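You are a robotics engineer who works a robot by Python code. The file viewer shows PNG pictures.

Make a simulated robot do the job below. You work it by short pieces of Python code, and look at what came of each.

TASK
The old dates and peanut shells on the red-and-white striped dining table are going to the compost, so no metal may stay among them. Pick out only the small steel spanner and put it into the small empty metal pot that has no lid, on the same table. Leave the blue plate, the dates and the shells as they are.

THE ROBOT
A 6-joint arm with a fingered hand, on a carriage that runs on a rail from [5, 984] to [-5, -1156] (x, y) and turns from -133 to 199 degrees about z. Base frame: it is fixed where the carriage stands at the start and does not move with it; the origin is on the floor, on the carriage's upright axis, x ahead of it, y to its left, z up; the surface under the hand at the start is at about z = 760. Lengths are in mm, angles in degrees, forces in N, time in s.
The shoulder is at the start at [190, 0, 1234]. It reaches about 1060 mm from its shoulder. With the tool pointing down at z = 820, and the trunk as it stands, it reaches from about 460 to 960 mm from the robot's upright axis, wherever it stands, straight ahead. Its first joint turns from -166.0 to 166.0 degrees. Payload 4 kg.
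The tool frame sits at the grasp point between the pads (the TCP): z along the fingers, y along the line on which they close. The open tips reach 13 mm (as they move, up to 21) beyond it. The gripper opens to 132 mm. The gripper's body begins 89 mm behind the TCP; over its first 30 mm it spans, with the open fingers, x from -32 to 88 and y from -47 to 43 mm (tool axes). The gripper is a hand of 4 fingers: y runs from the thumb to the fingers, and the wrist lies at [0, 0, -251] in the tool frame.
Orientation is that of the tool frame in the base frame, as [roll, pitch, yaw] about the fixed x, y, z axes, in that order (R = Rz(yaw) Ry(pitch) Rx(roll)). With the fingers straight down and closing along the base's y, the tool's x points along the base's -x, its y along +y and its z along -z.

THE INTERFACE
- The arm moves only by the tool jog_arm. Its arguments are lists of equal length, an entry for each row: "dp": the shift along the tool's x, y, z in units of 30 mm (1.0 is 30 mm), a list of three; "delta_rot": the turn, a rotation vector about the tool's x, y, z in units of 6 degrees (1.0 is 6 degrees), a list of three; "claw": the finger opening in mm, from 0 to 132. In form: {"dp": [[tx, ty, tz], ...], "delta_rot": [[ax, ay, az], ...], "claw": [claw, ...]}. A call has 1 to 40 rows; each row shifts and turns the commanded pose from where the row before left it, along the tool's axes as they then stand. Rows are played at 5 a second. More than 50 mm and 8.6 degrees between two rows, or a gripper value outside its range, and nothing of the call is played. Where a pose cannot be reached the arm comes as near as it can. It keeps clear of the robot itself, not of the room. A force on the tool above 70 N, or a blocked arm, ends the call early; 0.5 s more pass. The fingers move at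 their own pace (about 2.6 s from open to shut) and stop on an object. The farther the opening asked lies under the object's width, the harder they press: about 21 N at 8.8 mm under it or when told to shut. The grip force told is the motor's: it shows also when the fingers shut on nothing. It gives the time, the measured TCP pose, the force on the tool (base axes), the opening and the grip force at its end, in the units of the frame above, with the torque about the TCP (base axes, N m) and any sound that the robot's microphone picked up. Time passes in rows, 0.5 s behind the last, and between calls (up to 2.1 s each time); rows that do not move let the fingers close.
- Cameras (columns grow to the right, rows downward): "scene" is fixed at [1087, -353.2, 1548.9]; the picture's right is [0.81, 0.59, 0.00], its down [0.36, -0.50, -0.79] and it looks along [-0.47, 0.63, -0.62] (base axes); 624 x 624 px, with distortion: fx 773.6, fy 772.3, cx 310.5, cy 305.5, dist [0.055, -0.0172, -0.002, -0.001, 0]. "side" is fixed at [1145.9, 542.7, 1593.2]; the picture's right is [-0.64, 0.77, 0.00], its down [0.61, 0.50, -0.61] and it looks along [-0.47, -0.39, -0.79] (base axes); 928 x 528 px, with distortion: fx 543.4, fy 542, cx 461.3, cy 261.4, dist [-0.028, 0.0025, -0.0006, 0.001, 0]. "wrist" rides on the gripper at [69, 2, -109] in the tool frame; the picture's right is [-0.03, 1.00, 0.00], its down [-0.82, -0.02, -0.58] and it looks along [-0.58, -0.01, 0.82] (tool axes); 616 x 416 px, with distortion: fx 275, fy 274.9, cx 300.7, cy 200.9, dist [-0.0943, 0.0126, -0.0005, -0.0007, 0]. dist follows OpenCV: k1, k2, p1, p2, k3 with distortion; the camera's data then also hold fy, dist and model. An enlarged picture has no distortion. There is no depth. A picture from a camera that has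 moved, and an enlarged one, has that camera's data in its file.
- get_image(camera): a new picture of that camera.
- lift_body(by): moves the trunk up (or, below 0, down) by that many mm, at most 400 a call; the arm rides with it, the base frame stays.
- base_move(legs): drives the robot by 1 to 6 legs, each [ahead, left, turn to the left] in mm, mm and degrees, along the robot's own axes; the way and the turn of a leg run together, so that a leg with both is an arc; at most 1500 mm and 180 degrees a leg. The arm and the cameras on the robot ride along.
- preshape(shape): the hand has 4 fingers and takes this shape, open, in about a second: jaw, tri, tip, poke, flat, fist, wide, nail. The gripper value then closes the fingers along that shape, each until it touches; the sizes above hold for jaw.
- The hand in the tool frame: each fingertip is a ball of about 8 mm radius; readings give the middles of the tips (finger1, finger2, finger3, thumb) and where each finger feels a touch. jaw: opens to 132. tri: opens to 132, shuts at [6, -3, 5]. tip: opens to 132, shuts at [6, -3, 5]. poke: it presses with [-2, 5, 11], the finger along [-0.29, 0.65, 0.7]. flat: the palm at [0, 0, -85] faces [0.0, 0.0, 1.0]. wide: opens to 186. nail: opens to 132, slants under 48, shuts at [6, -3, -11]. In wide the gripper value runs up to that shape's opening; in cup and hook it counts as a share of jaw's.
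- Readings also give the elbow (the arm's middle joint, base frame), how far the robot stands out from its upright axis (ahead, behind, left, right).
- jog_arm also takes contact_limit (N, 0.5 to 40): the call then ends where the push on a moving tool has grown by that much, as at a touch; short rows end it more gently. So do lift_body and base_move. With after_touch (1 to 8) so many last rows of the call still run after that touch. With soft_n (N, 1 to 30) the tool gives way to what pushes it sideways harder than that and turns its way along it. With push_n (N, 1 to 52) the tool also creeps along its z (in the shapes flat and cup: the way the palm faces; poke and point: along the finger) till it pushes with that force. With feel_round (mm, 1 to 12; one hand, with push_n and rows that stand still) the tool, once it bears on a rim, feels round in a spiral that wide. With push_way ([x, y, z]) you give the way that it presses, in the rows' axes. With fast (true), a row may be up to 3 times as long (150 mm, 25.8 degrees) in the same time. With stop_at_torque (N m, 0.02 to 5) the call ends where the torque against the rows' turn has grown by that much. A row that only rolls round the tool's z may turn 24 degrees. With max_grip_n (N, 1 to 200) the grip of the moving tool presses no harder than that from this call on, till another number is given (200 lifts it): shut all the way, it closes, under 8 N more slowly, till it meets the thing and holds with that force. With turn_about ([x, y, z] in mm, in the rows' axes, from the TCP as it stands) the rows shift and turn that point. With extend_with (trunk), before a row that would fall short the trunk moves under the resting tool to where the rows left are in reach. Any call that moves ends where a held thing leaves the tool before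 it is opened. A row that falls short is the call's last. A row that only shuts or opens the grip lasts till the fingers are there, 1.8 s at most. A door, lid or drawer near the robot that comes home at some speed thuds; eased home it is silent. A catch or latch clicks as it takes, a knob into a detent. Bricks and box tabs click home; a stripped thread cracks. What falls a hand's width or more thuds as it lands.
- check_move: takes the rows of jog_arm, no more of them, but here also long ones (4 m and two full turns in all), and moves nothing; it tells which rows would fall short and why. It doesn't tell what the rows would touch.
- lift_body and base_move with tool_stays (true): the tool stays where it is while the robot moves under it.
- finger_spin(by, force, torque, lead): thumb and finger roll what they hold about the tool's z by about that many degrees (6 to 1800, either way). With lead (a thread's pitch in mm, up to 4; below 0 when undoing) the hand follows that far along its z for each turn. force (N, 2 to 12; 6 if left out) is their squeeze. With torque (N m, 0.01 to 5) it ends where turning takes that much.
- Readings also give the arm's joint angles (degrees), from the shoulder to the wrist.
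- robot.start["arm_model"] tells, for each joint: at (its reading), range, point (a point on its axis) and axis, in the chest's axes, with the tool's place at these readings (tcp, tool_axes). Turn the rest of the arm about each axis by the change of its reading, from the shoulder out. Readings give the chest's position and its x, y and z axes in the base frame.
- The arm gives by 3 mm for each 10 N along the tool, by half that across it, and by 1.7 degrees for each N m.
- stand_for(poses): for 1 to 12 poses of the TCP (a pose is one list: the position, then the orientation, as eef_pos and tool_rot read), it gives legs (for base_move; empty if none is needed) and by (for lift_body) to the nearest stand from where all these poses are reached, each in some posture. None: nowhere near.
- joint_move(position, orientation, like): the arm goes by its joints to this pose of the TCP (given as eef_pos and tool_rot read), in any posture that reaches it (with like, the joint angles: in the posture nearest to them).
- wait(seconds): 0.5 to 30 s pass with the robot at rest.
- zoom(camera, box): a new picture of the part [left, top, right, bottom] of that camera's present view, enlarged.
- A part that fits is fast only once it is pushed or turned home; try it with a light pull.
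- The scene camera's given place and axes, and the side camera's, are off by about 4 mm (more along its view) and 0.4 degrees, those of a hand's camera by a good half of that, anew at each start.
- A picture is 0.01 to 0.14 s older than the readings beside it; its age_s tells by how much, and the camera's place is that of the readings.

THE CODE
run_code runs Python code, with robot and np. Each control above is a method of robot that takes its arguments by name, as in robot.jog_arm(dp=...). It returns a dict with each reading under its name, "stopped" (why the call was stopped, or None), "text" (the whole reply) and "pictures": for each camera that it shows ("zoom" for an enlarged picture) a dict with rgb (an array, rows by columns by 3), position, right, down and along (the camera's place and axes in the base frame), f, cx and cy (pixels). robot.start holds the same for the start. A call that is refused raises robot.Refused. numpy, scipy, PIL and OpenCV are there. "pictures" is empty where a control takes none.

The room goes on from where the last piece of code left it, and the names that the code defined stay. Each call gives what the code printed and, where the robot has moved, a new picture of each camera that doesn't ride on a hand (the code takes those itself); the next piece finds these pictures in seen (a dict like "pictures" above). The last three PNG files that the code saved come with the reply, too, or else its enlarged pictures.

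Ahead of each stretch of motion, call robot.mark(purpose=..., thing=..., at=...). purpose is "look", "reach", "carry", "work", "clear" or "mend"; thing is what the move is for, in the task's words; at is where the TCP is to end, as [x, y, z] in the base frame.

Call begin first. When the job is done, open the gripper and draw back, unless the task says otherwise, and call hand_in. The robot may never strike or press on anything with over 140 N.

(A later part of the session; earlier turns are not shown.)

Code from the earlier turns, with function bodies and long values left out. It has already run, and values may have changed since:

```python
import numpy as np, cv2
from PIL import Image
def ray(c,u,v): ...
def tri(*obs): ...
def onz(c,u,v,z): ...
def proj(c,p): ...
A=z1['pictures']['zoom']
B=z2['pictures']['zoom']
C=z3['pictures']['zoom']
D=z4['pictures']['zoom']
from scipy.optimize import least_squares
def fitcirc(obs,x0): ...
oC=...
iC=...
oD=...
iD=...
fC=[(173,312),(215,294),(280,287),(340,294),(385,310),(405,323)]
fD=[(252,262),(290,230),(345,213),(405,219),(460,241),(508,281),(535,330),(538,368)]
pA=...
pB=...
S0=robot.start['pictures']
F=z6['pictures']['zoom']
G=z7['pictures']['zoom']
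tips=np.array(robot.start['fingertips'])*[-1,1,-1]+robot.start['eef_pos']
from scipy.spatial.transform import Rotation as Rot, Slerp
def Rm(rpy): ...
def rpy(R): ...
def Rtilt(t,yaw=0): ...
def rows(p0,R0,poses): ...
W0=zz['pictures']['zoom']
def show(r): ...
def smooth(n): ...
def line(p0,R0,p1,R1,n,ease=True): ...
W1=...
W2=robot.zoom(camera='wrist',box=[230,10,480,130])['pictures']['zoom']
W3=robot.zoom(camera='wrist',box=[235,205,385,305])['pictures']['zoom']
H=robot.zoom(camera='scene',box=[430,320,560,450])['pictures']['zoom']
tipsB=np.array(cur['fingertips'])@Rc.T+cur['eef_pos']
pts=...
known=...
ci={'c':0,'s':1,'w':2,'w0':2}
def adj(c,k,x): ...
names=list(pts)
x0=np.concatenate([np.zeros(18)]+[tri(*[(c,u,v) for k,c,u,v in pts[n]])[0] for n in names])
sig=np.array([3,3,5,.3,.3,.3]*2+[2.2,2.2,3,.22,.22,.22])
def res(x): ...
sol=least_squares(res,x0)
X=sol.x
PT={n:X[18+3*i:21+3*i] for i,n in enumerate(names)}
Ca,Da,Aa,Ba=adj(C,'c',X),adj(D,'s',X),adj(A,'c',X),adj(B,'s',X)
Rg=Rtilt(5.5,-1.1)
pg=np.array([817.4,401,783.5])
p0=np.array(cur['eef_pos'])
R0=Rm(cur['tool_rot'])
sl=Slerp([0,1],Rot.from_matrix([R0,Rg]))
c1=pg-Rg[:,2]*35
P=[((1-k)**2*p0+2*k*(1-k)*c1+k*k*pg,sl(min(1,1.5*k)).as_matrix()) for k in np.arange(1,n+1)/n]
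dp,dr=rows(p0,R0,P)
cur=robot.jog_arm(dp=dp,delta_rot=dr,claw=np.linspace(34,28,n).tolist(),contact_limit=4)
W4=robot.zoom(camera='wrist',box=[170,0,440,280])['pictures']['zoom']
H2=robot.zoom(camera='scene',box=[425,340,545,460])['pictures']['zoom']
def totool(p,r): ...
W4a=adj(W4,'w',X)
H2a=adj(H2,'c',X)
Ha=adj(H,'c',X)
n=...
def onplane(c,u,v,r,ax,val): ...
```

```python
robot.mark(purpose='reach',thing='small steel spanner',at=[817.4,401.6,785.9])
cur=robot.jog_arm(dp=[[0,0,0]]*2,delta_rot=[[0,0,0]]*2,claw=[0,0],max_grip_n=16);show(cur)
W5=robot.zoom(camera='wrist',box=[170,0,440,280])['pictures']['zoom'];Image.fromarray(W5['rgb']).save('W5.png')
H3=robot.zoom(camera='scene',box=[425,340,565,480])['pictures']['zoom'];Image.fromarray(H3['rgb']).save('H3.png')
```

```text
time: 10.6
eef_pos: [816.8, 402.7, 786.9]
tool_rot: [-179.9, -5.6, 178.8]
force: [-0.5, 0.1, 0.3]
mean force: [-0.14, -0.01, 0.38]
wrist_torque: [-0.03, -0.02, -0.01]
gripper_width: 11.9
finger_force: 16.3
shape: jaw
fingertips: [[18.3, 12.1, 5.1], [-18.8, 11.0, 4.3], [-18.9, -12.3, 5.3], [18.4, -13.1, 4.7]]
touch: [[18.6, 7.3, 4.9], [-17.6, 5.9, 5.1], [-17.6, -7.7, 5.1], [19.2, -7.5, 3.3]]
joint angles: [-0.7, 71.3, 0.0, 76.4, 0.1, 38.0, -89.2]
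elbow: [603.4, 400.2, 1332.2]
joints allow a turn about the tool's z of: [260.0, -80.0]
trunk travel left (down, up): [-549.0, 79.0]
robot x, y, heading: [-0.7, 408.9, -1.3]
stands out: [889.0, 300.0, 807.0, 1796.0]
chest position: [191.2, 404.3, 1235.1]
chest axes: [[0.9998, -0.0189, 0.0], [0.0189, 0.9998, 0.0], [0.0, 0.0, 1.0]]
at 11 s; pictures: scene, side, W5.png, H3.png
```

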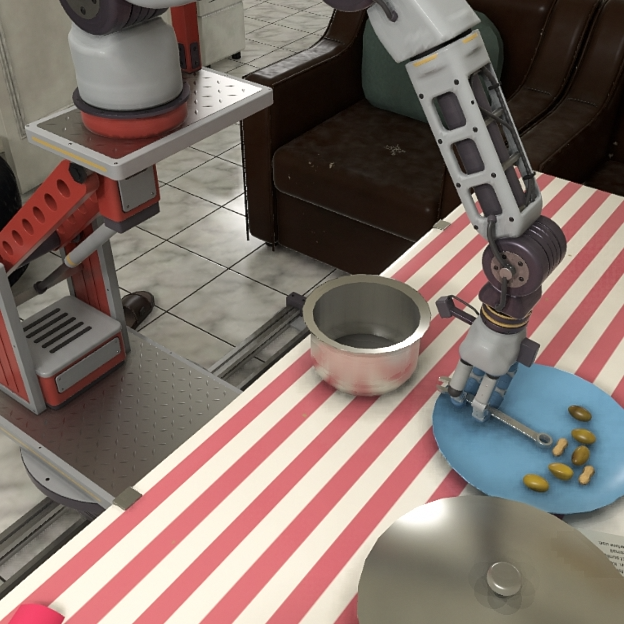

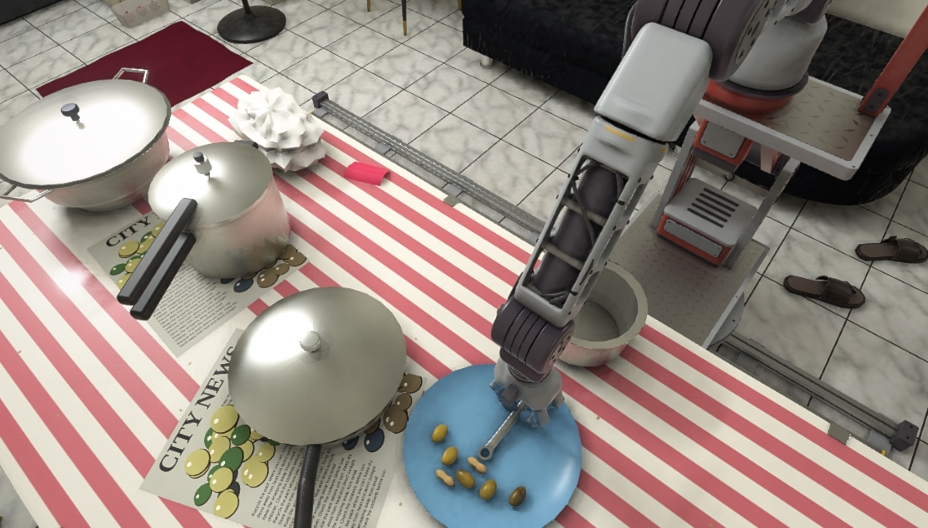

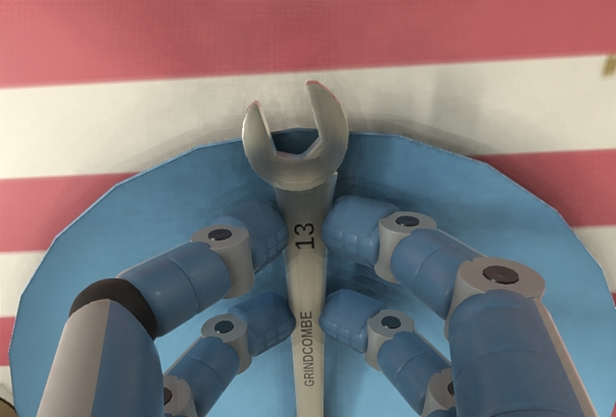

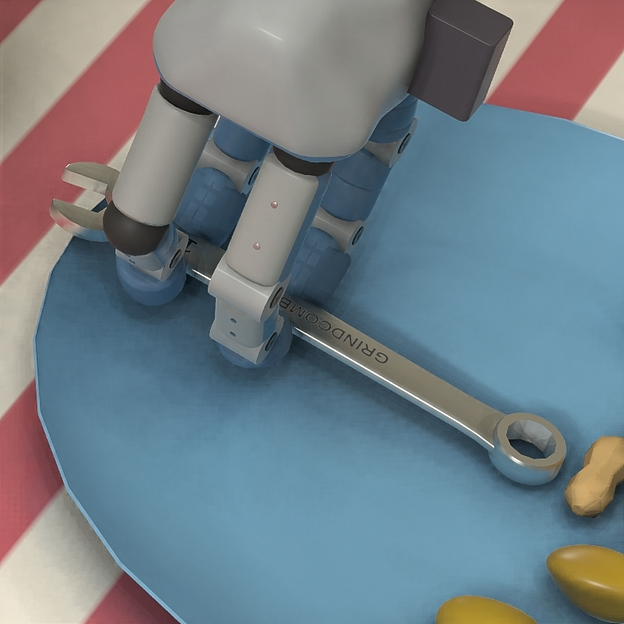

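```python
Et=np.array([-111.5,0,11.5])   # lowest point of ring end in tool frame
pc=np.array([637,394.])
sp=np.array([[x,y,z] for x in np.linspace(-111.5,61,30) for y in (-10,10) for z in (2,11.5)])
hand=np.array([[x,y,z] for x in (-31,31) for y,z in ((0,14),(22,14),(-22,14),(40,-12),(-40,-12),(56,-48),(-56,-48),(52,-70),(-52,-70),(48,-89),(-48,-89),(0,-89))]+[[-56,y,z] for y in (-15,15) for z in (-100,-150)]+[[90,y,z] for y in (-25,25) for z in (-89,-130)])
def potdist(Pw):
    r=np.hypot(Pw[:,0]-pc[0],Pw[:,1]-pc[1]);q=np.stack([r,Pw[:,2]],1)
    d=[]
    for a,b in (((76,772),(76.5,855.5)),((76.5,855.5),(91.5,859.5)),((68,761.5),(76,772))):
        a=np.array(a);b=np.array(b);t=np.clip((q-a)@(b-a)/((b-a)@(b-a)),0,1)
        d.append(np.linalg.norm(q-a-t[:,None]*(b-a),axis=1))
    return np.min(d,0)
p0=np.array(cur['eef_pos']);R0=Rm(cur['tool_rot']);E0=p0+R0@Et
R1=Rtilt(35,0);E1=np.array([692,394,850.])
b1=E0+[-2,0,170];b2=np.array([675,394,975.])
n=18;sl=Slerp([0,1],Rot.from_matrix([R0,R1]));P=[]
for k in smooth(n):
    Ek=(1-k)**3*E0+3*k*(1-k)**2*b1+3*k*k*(1-k)*b2+k**3*E1
    a=np.clip((k-.04)/.86,0,1);R=sl(a).as_matrix();p=Ek-R@Et;P.append((p,R))
    print(p.round(),Ek.round(),potdist(sp@R.T+p).min().round(),potdist(hand@R.T+p).min().round())
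dp,dr=rows(p0,R0,P);print(np.linalg.norm(dp,axis=1).round(2)*30,np.linalg.norm(dr,axis=1).max()*6)
print(robot.check_move(dp=dp,delta_rot=dr,claw=[0]*n)['text'])
pf=np.array([702,394,762])-R1@Et;print(pf,potdist(sp@R1.T+pf).min(),potdist(hand@R1.T+pf).round())
```

```text
[817. 403. 791.] [927. 400. 769.] 42.0 30.0
[816. 403. 804.] [926. 400. 782.] 41.0 42.0
[813. 403. 825.] [922. 400. 800.] 38.0 61.0
[807. 402. 851.] [915. 400. 823.] 17.0 49.0
[795. 402. 879.] [903. 400. 847.] 20.0 36.0
[778. 401. 907.] [884. 399. 870.] 46.0 44.0
[756. 400. 932.] [860. 399. 891.] 66.0 67.0
[730. 399. 953.] [832. 398. 907.] 78.0 76.0
[703. 398. 969.] [802. 397. 918.] 81.0 85.0
[676. 397. 979.] [773. 396. 923.] 76.0 97.0
[651. 396. 982.] [746. 396. 921.] 64.0 105.0
[632. 395. 979.] [724. 395. 914.] 55.0 108.0
[619. 395. 972.] [707. 395. 903.] 48.0 103.0
[611. 394. 962.] [697. 394. 889.] 37.0 93.0
[608. 394. 948.] [692. 394. 875.] 28.0 82.0
[606. 394. 936.] [691. 394. 862.] 22.0 72.0
[607. 394. 927.] [692. 394. 853.] 17.0 66.0
[607. 394. 923.] [692. 394. 850.] 15.0 64.0
[ 4.5 12.6 21.  26.7 30.3 32.7 33.6 33.6 31.8 28.8 24.3 19.5 15.3 12.9
 13.5 12.9  9.   3.3] 2.8393018366244642
every row is in reach
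fingertips at the last pose, as now bent (base frame): [[590.0, 406.0, 929.0], [619.0, 404.0, 908.0], [619.0, 381.0, 908.0], [590.0, 381.0, 930.0]]
[617.26067608 394.         835.37402116] 2.2905069707783663 [ 74.  54.  54.  34.  34.  11.  11.  21.  21.  34.  34.  40.  23.  19.
  19.  22.  22.  41.  41.  60.  60.  76.  76. 100.  27.  70.  27.  70.
 108. 145. 108. 145.]
at 11 s; pictures: scene, side
```

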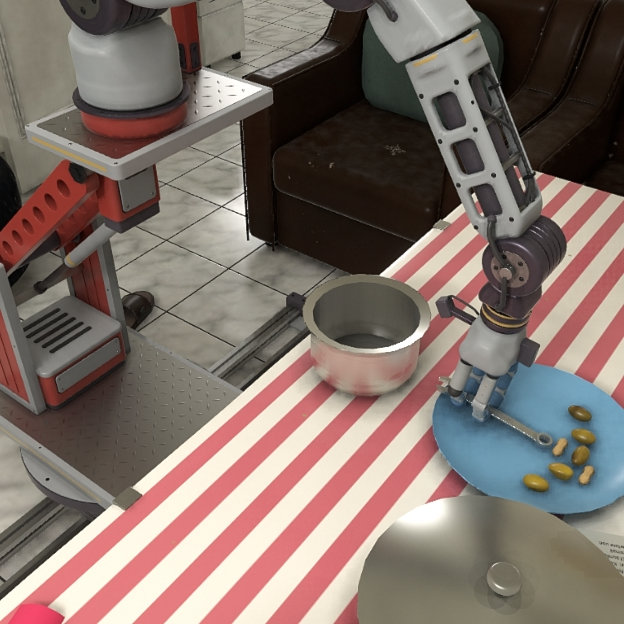

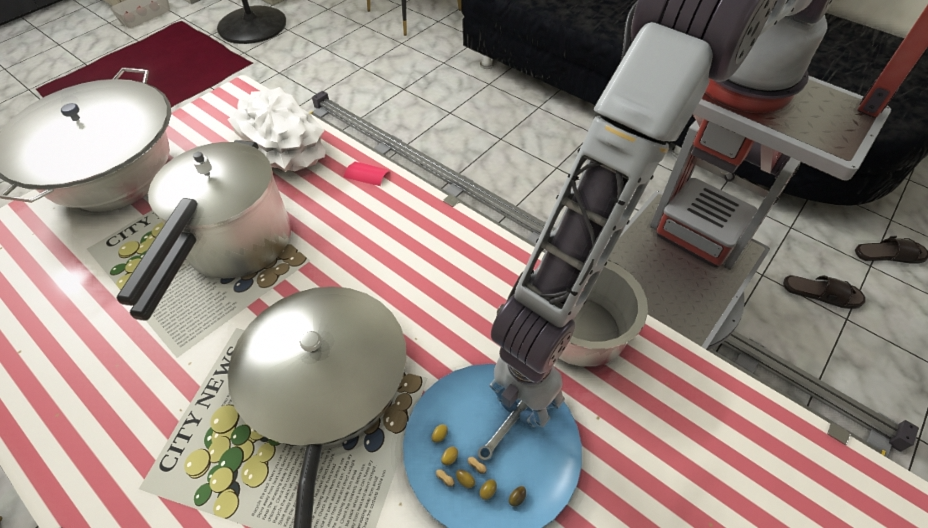

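```python
from math import comb
def bez(cp,k):
    m=len(cp)-1;return sum(comb(m,i)*k**i*(1-k)**(m-i)*np.array(c,float) for i,c in enumerate(cp))
cp=[E0,E0+[-1,0,100],E0+[-20,-2,170],[675,394,950],E1]
P=[];cl=[]
for k in smooth(n):
    a=np.clip((k-.05)/.87,0,1);R=sl(a).as_matrix();p=bez(cp,k)-R@Et;P.append((p,R))
    cl.append(min(potdist(sp@R.T+p).min(),potdist(hand@R.T+p).min()))
print(np.round(cl))
assert min(cl)>12
dp,dr=rows(p0,R0,P)
robot.mark(purpose='carry',thing='small steel spanner',at=[617,394,835])
cur=robot.jog_arm(dp=dp,delta_rot=dr,claw=[0]*n);show(cur)
w6=robot.get_image(camera='wrist')['pictures']['wrist'];Image.fromarray(w6['rgb']).save('w6.png')
W6=robot.zoom(camera='wrist',box=[140,60,470,350])['pictures']['zoom'];Image.fromarray(W6['rgb']).save('W6.png')
H4=robot.zoom(camera='scene',box=[280,220,460,400])['pictures']['zoom'];Image.fromarray(H4['rgb']).save('H4.png')
```

```text
[29. 39. 41. 28. 20. 34. 56. 74. 81. 81. 71. 55. 43. 36. 27. 22. 17. 15.]
time: 14.7
eef_pos: [606.6, 393.5, 922.0]
tool_rot: [-179.9, -34.9, 179.5]
force: [0.7, -0.6, -1.6]
wrist_torque: [-0.01, 0.01, 0.02]
gripper_width: 11.9
finger_force: 16.2
shape: jaw
fingertips: [[18.3, 12.1, 5.1], [-18.8, 11.0, 4.3], [-18.9, -12.3, 5.3], [18.4, -13.1, 4.7]]
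touch: [[19.0, 6.6, 4.9], [-17.5, 6.4, 5.1], [-18.3, -7.5, 4.6], [19.5, -8.0, 4.1]]
joint angles: [0.1, 53.7, 0.0, 101.6, -0.6, 59.6, -90.2]
elbow: [557.5, 394.9, 1453.9]
joints allow a turn about the tool's z of: [260.0, -80.0]
trunk travel left (down, up): [-549.0, 79.0]
robot x, y, heading: [-0.7, 408.9, -1.3]
stands out: [803.0, 300.0, 807.0, 1796.0]
chest position: [190.8, 403.9, 1234.3]
chest axes: [[0.9998, -0.0189, 0.0], [0.0189, 0.9998, 0.0], [0.0, 0.0, 1.0]]
at 15 s; pictures: scene, side, w6.png, W6.png, H4.png
```

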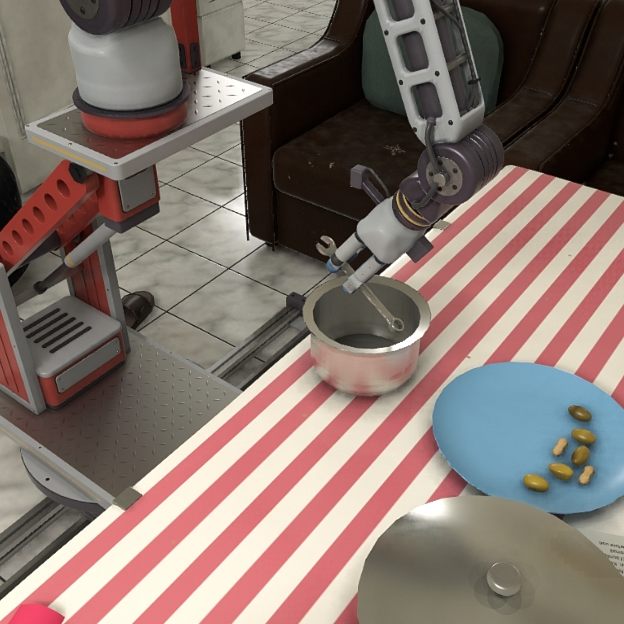

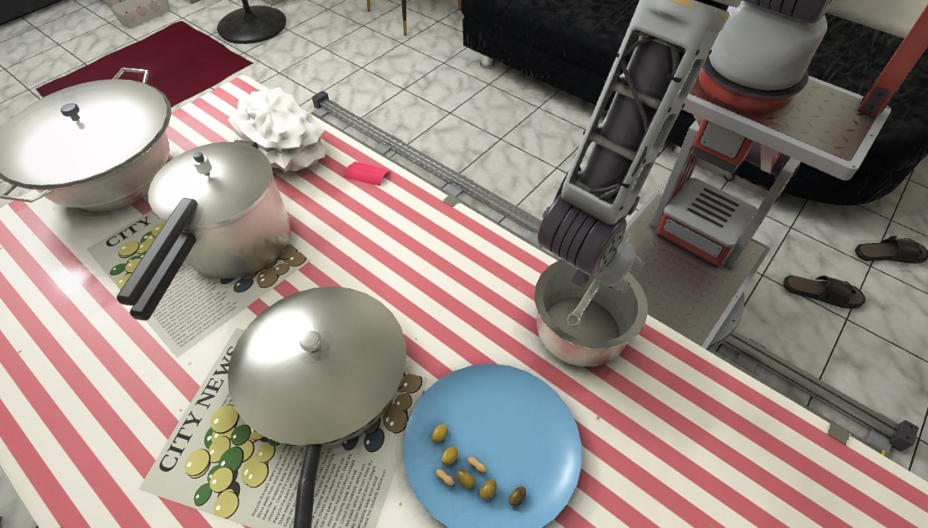

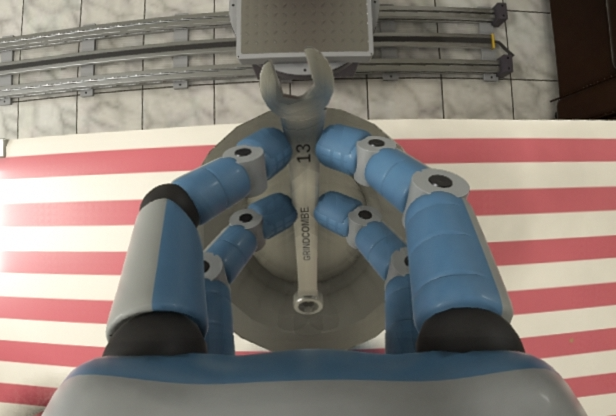

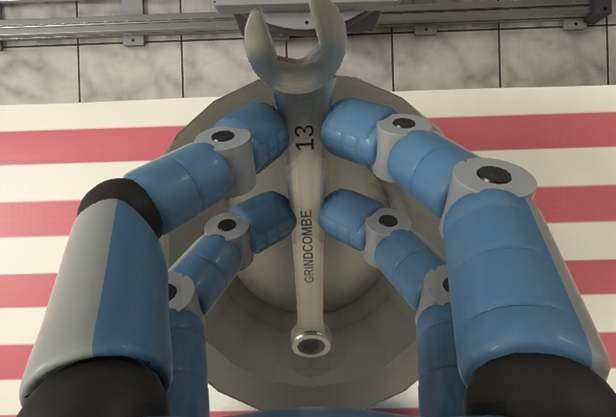

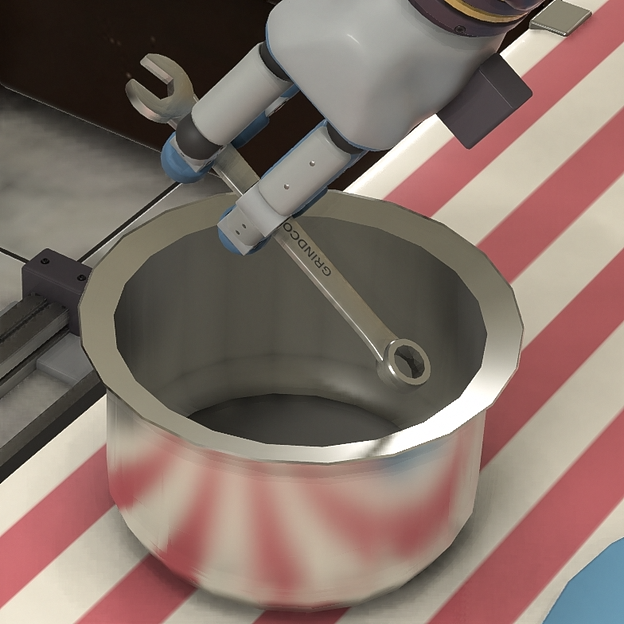

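```python
W6a=adj(W6,'w',X);H4a=adj(H4,'c',X)
for nme,o in {'ring':[(W6a,311,346),(H4a,409,361)],'jt2':[(W6a,255,11),(H4a,130,82)]}.items():
    p,e=tri(*o);print(nme,p,e,totool(p,cur).round(1))
# box on hand corners
print([onplane(H4a,u,v,cur,1,-13) for u,v in ((468,148),(510,108),(438,122))])
im=cv2.resize(W6['rgb'],None,fx=2,fy=2,interpolation=cv2.INTER_CUBIC)
im=np.clip((im/255.)**0.75*270,0,255).astype(np.uint8)
th=np.radians(np.arange(0,360,6))
for r_,z_,col in ((91.5,859.3,(255,255,0)),(76.9,855.3,(0,255,0)),(67.8,761.3,(255,0,0))):
    for u,v in proj(W6a,np.stack([637+r_*np.cos(th),394+r_*np.sin(th),z_+0*th],1)): cv2.circle(im,(int(2*u+.5),int(2*v+.5)),2,col,-1)
Image.fromarray(im).save('ov.png')
```

```text
ring [688.9 393.2 861.4] [np.float64(0.5), np.float64(0.5)] [-102.2    0.4    2.6]
jt2 [558.6 381.2 951.3] [np.float64(0.8), np.float64(0.8)] [ 56.  -12.7   3.4]
[array([ -52.3,  -13. , -110.9]), array([ -51.1,  -13. , -138.9]), array([ -38. ,  -13. , -108.2])]
at 15 s; pictures: ov.png
```

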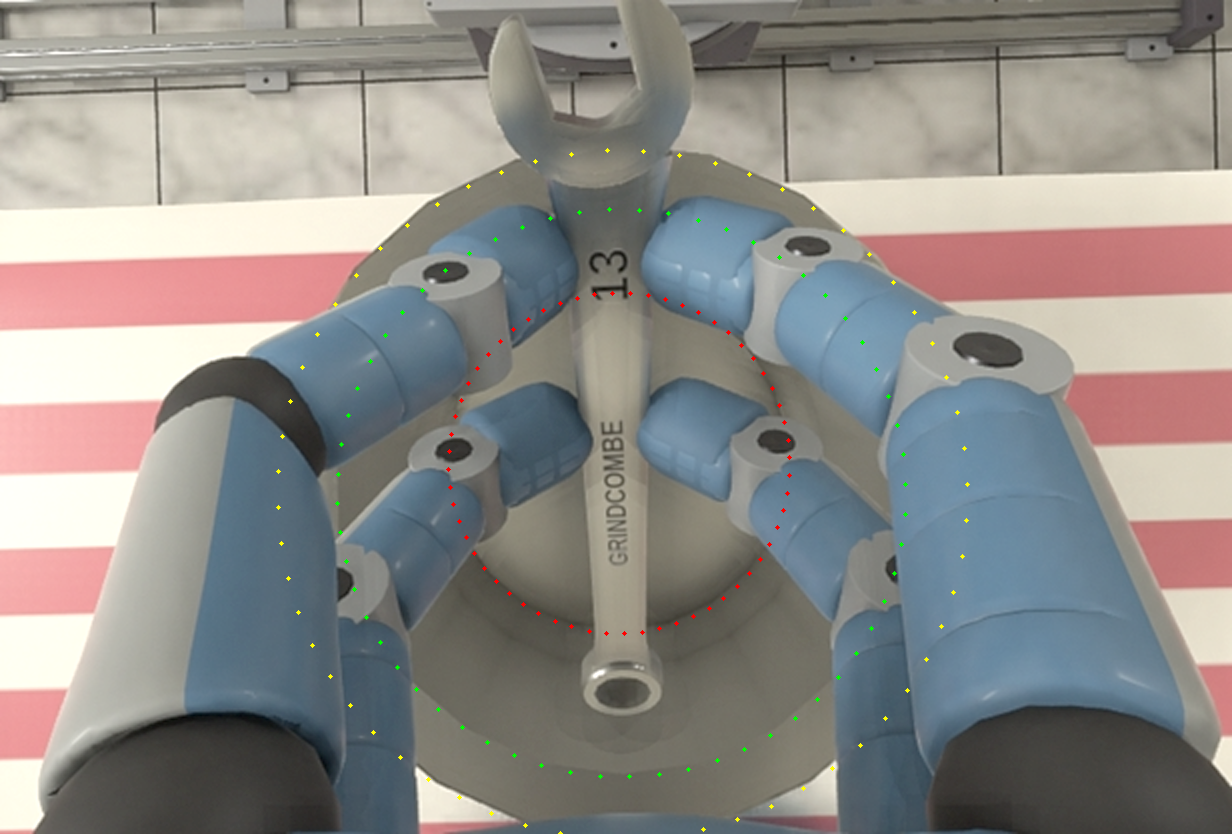

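```python
p0=np.array(cur['eef_pos']);R0=Rm(cur['tool_rot']);E0=p0+R0@Et
R1=Rtilt(34,-0.3);E1=np.array([702,394,759.])
n=10;sl=Slerp([0,1],Rot.from_matrix([R0,R1]));P=[]
for k in np.arange(1,n+1)/n:
    R=sl(k).as_matrix();P.append((bez([E0,[701,394,800],E1],k)-R@Et,R))
dp,dr=rows(p0,R0,P)
robot.mark(purpose='carry',thing='small steel spanner',at=P[-1][0].round(1).tolist())
cur=robot.jog_arm(dp=dp,delta_rot=dr,claw=[0]*n,contact_limit=2.5);show(cur)
print('ring low point',np.array(cur['eef_pos'])+Rm(cur['tool_rot'])@Et)
W7=robot.zoom(camera='wrist',box=[120,0,490,350])['pictures']['zoom'];Image.fromarray(W7['rgb']).save('W7.png')
H5=robot.zoom(camera='scene',box=[285,245,445,405])['pictures']['zoom'];Image.fromarray(H5['rgb']).save('H5.png')
D5=robot.zoom(camera='side',box=[500,245,700,375])['pictures']['zoom'];Image.fromarray(D5['rgb']).save('D5.png')
```

```text
time: 19.1
eef_pos: [615.7, 394.5, 834.3]
tool_rot: [179.4, -34.3, -179.9]
force: [-0.3, 0.5, 0.2]
wrist_torque: [0.02, -0.05, -0.01]
gripper_width: 12.0
finger_force: 15.9
shape: jaw
fingertips: [[18.3, 12.1, 5.1], [-18.8, 11.0, 4.3], [-18.1, -12.7, 3.5], [18.4, -13.1, 4.7]]
touch: [[19.8, 6.8, 4.5], [-17.8, 6.2, 5.1], [-17.8, -6.9, 4.3], [19.4, -8.3, 5.4]]
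joint angles: [0.2, 64.3, 0.0, 95.6, -0.4, 54.3, -90.9]
elbow: [591.6, 396.0, 1380.7]
joints allow a turn about the tool's z of: [260.0, -80.0]
trunk travel left (down, up): [-549.0, 79.0]
robot x, y, heading: [-0.7, 408.9, -1.3]
stands out: [810.0, 300.0, 807.0, 1796.0]
chest position: [190.8, 403.8, 1234.3]
chest axes: [[0.9998, -0.0189, 0.0], [0.0189, 0.9998, 0.0], [0.0, 0.0, 1.0]]
stopped in row 10: the force on the tool changed by as much as was asked; the commanded pose now lies on the row's line, as far along as the tool got
ring low point [701.329425   394.76987739 761.96723605]
at 19 s; pictures: scene, side, W7.png, H5.png, D5.png
```

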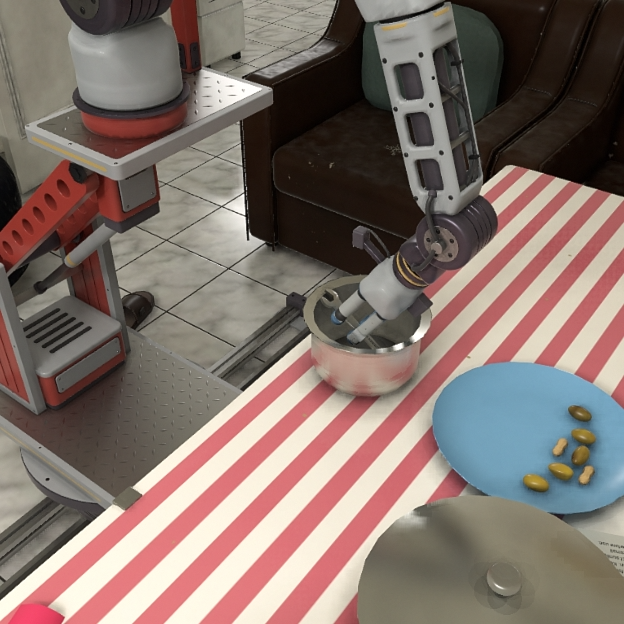

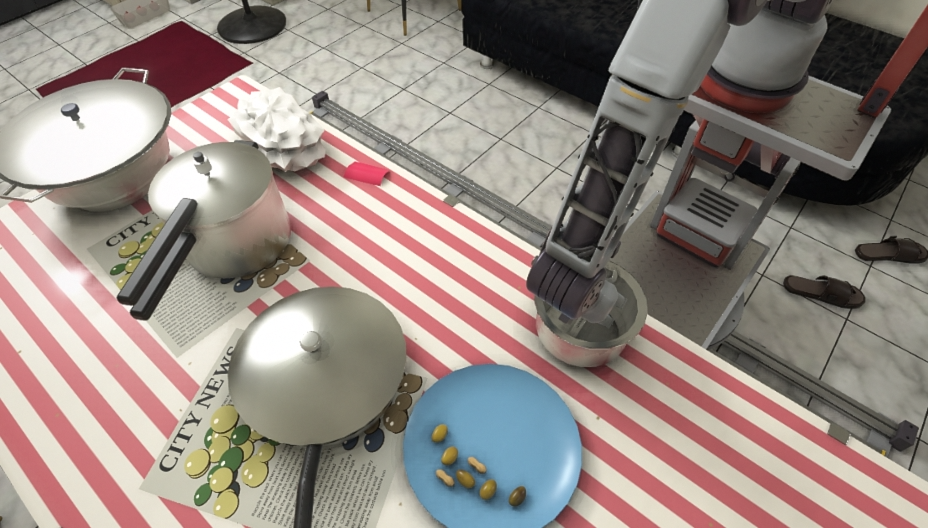

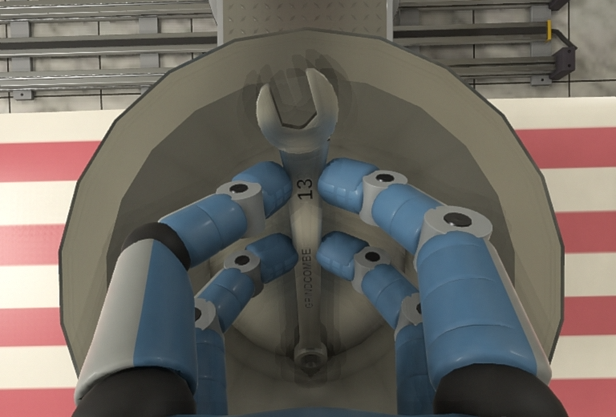

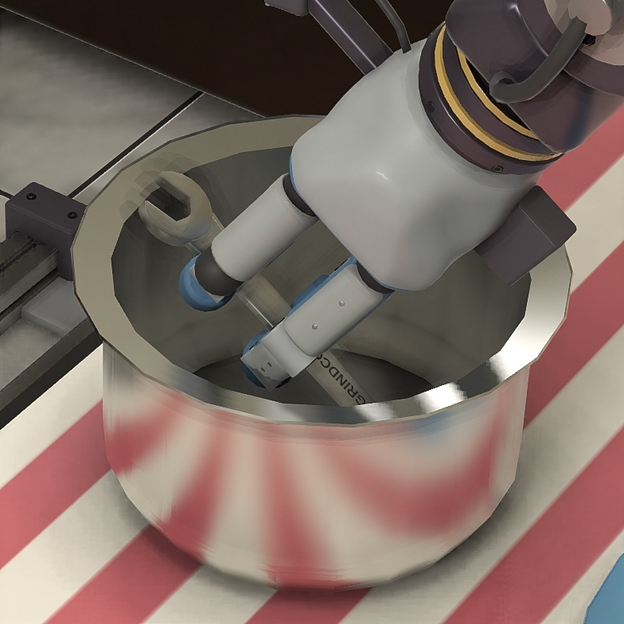

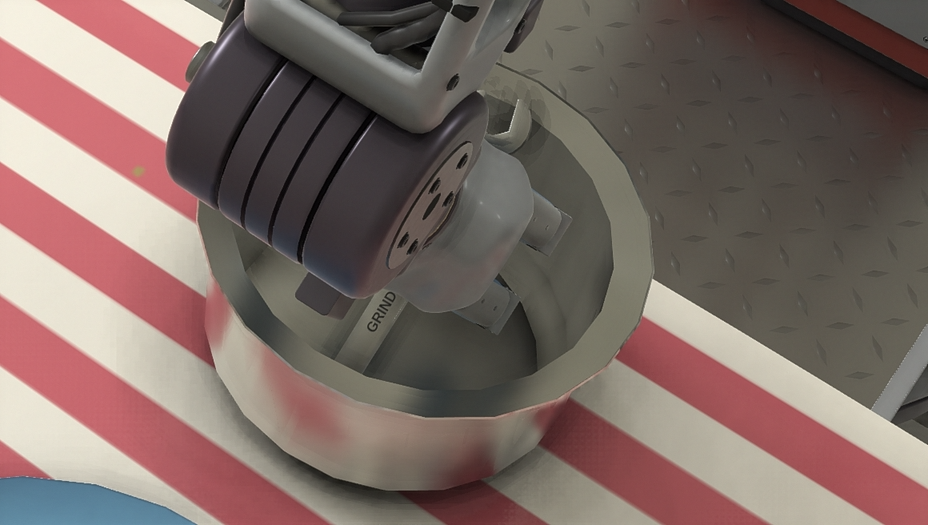

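```python
robot.mark(purpose='clear',thing='small steel spanner',at=[660,394,985])
cur=robot.jog_arm(dp=[[0,0,0]],delta_rot=[[0,0,0]],claw=[30]);show(cur)
W8=robot.zoom(camera='wrist',box=[120,0,490,350])['pictures']['zoom'];Image.fromarray(W8['rgb']).save('W8.png')
H6=robot.zoom(camera='scene',box=[285,245,445,405])['pictures']['zoom'];Image.fromarray(H6['rgb']).save('H6.png')
```

```text
time: 20.4
eef_pos: [615.6, 394.5, 834.4]
tool_rot: [179.5, -34.4, -179.8]
force: [-0.5, 0.5, 0.8]
mean force: [-0.02, -0.04, -0.05]
wrist_torque: [-0.02, 0.02, -0.01]
gripper_width: 30.3
finger_force: 0.1
shape: jaw
fingertips: [[17.7, 23.7, 4.3], [-17.6, 22.6, 4.7], [-18.0, -23.2, 5.0], [17.5, -23.3, 5.0]]
joint angles: [0.2, 64.4, 0.0, 95.6, -0.4, 54.4, -90.9]
elbow: [591.6, 396.0, 1380.7]
joints allow a turn about the tool's z of: [260.0, -80.0]
trunk travel left (down, up): [-549.0, 79.0]
robot x, y, heading: [-0.7, 408.9, -1.3]
stands out: [810.0, 300.0, 807.0, 1796.0]
chest position: [190.8, 403.9, 1234.3]
chest axes: [[0.9998, -0.0189, 0.0], [0.0189, 0.9998, 0.0], [0.0, 0.0, 1.0]]
at 20 s; pictures: scene, side, W8.png, H6.png
```

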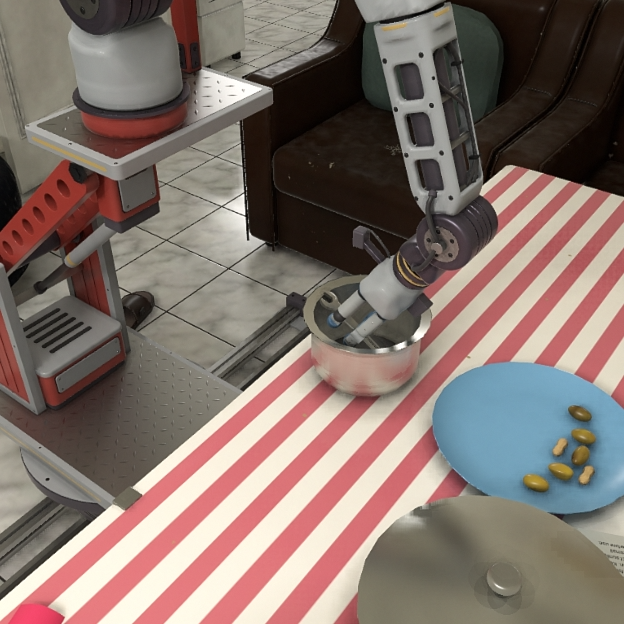

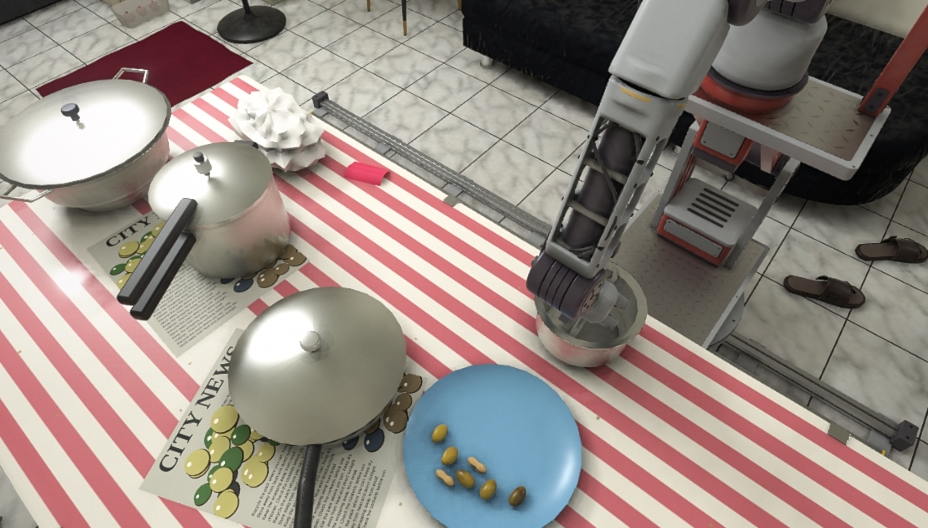

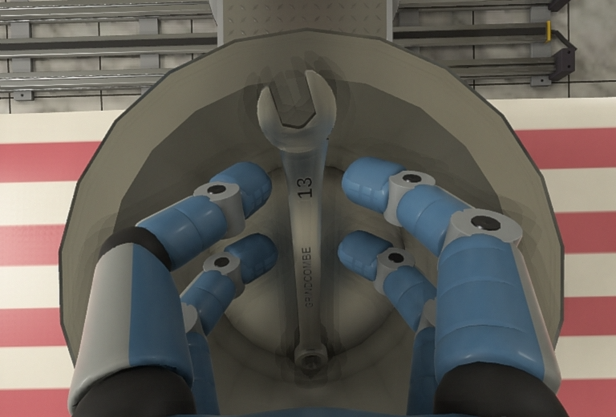

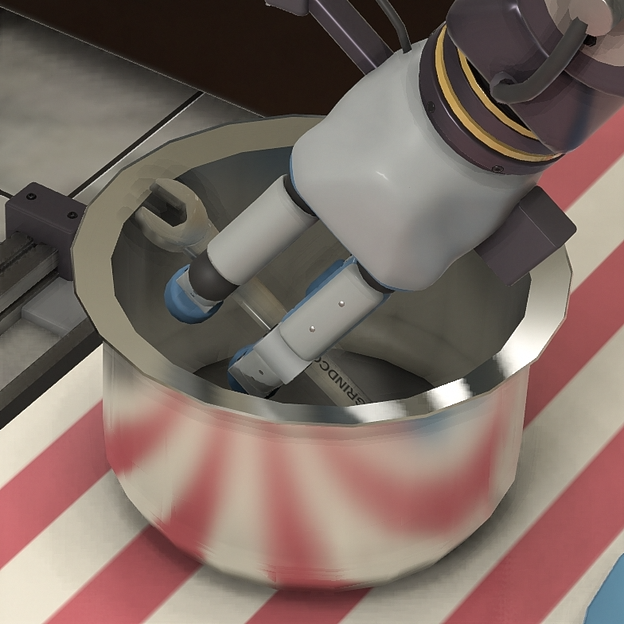

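```python
p0=np.array(cur['eef_pos']);R0=Rm(cur['tool_rot'])
p1=np.array([655,394,990.]);R1=Rtilt(20,0)
cp=[p0,p0-R0[:,2]*40,[645,394,930],p1]
n=10;sl=Slerp([0,1],Rot.from_matrix([R0,R1]));P=[];claw=[]
for k in smooth(n):
    R=sl(np.clip((k-.2)/.8,0,1)).as_matrix();p=bez(cp,k);P.append((p,R));claw.append(float(np.interp(p[2],[895,985],[30,80])))
print([round(potdist(hand@R.T+p).min()) for p,R in P],np.round(claw))
dp,dr=rows(p0,R0,P)
robot.mark(purpose='clear',thing='small steel spanner',at=p1.tolist())
cur=robot.jog_arm(dp=dp,delta_rot=dr,claw=claw);show(cur)
W9=robot.zoom(camera='wrist',box=[190,60,430,280])['pictures']['zoom'];Image.fromarray(W9['rgb']).save('W9.png')
H7=robot.zoom(camera='scene',box=[290,260,450,420])['pictures']['zoom'];Image.fromarray(H7['rgb']).save('H7.png')
B2=robot.zoom(camera='side',box=[400,350,590,528])['pictures']['zoom'];Image.fromarray(B2['rgb']).save('B2.png')
```

```text
[12, 15, 27, 32, 48, 60, 79, 97, 110, 114] [30. 30. 30. 30. 34. 48. 61. 72. 80. 80.]
time: 22.9
eef_pos: [657.0, 394.5, 990.9]
tool_rot: [-179.7, -19.8, 179.7]
force: [-0.1, -0.7, -0.8]
wrist_torque: [-0.01, 0.01, 0.03]
gripper_width: 77.3
finger_force: 0.0
shape: jaw
fingertips: [[18.3, 47.6, 6.2], [-17.2, 46.4, 5.6], [-17.8, -47.5, 4.4], [18.2, -46.8, 5.0]]
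joint angles: [-0.1, 42.1, 0.0, 105.2, -0.7, 52.4, -90.3]
elbow: [503.9, 397.3, 1521.7]
joints allow a turn about the tool's z of: [260.0, -80.0]
trunk travel left (down, up): [-549.0, 79.0]
robot x, y, heading: [-0.7, 408.9, -1.3]
stands out: [791.0, 300.0, 807.0, 1796.0]
chest position: [190.9, 403.8, 1234.3]
chest axes: [[0.9998, -0.0189, -0.0001], [0.0189, 0.9998, 0.0], [0.0001, 0.0, 1.0]]
at 23 s; pictures: scene, side, W9.png, H7.png, B2.png
```

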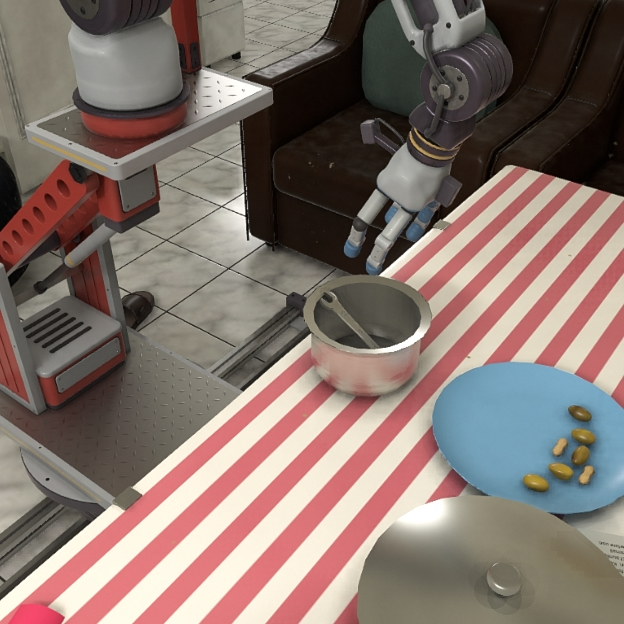

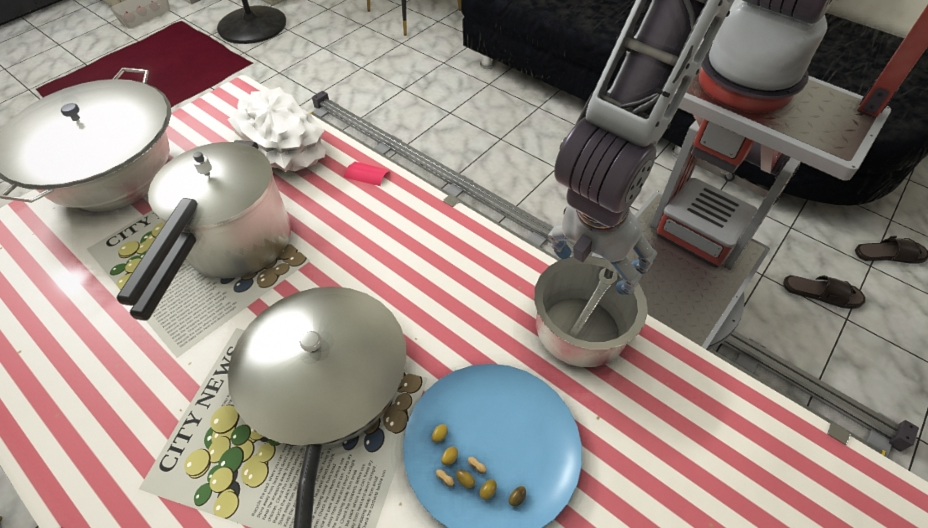

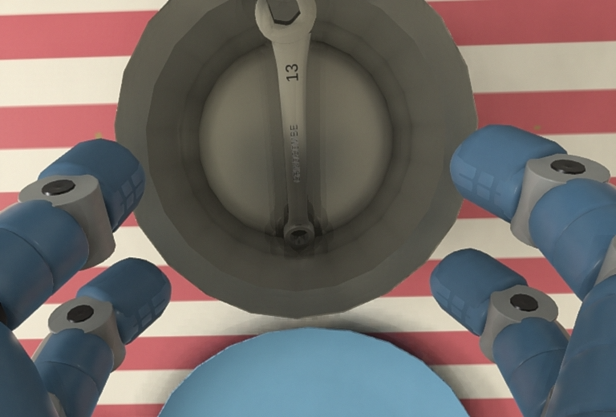

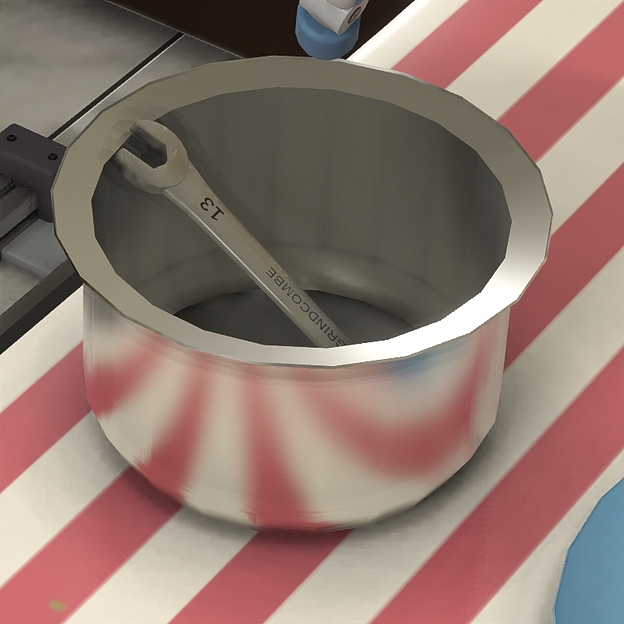

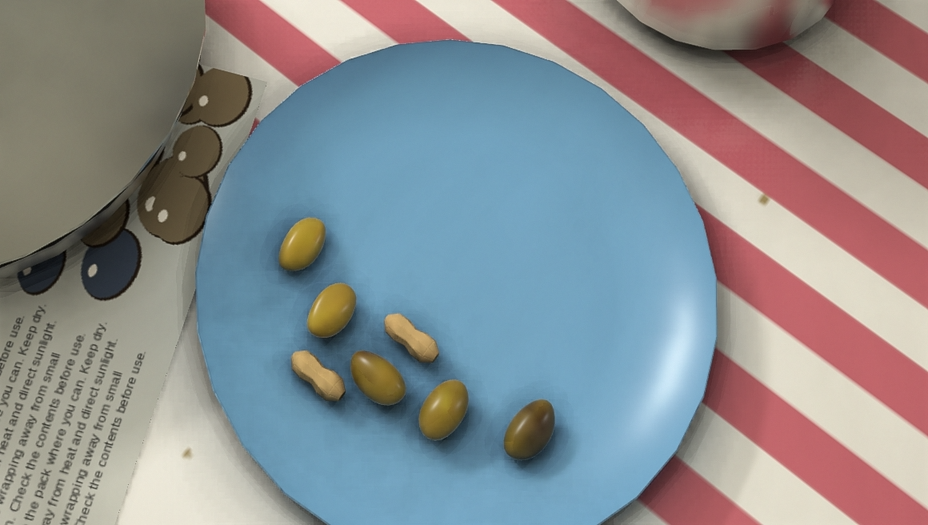

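Request:
hand_in()

```text
Handed in.
```

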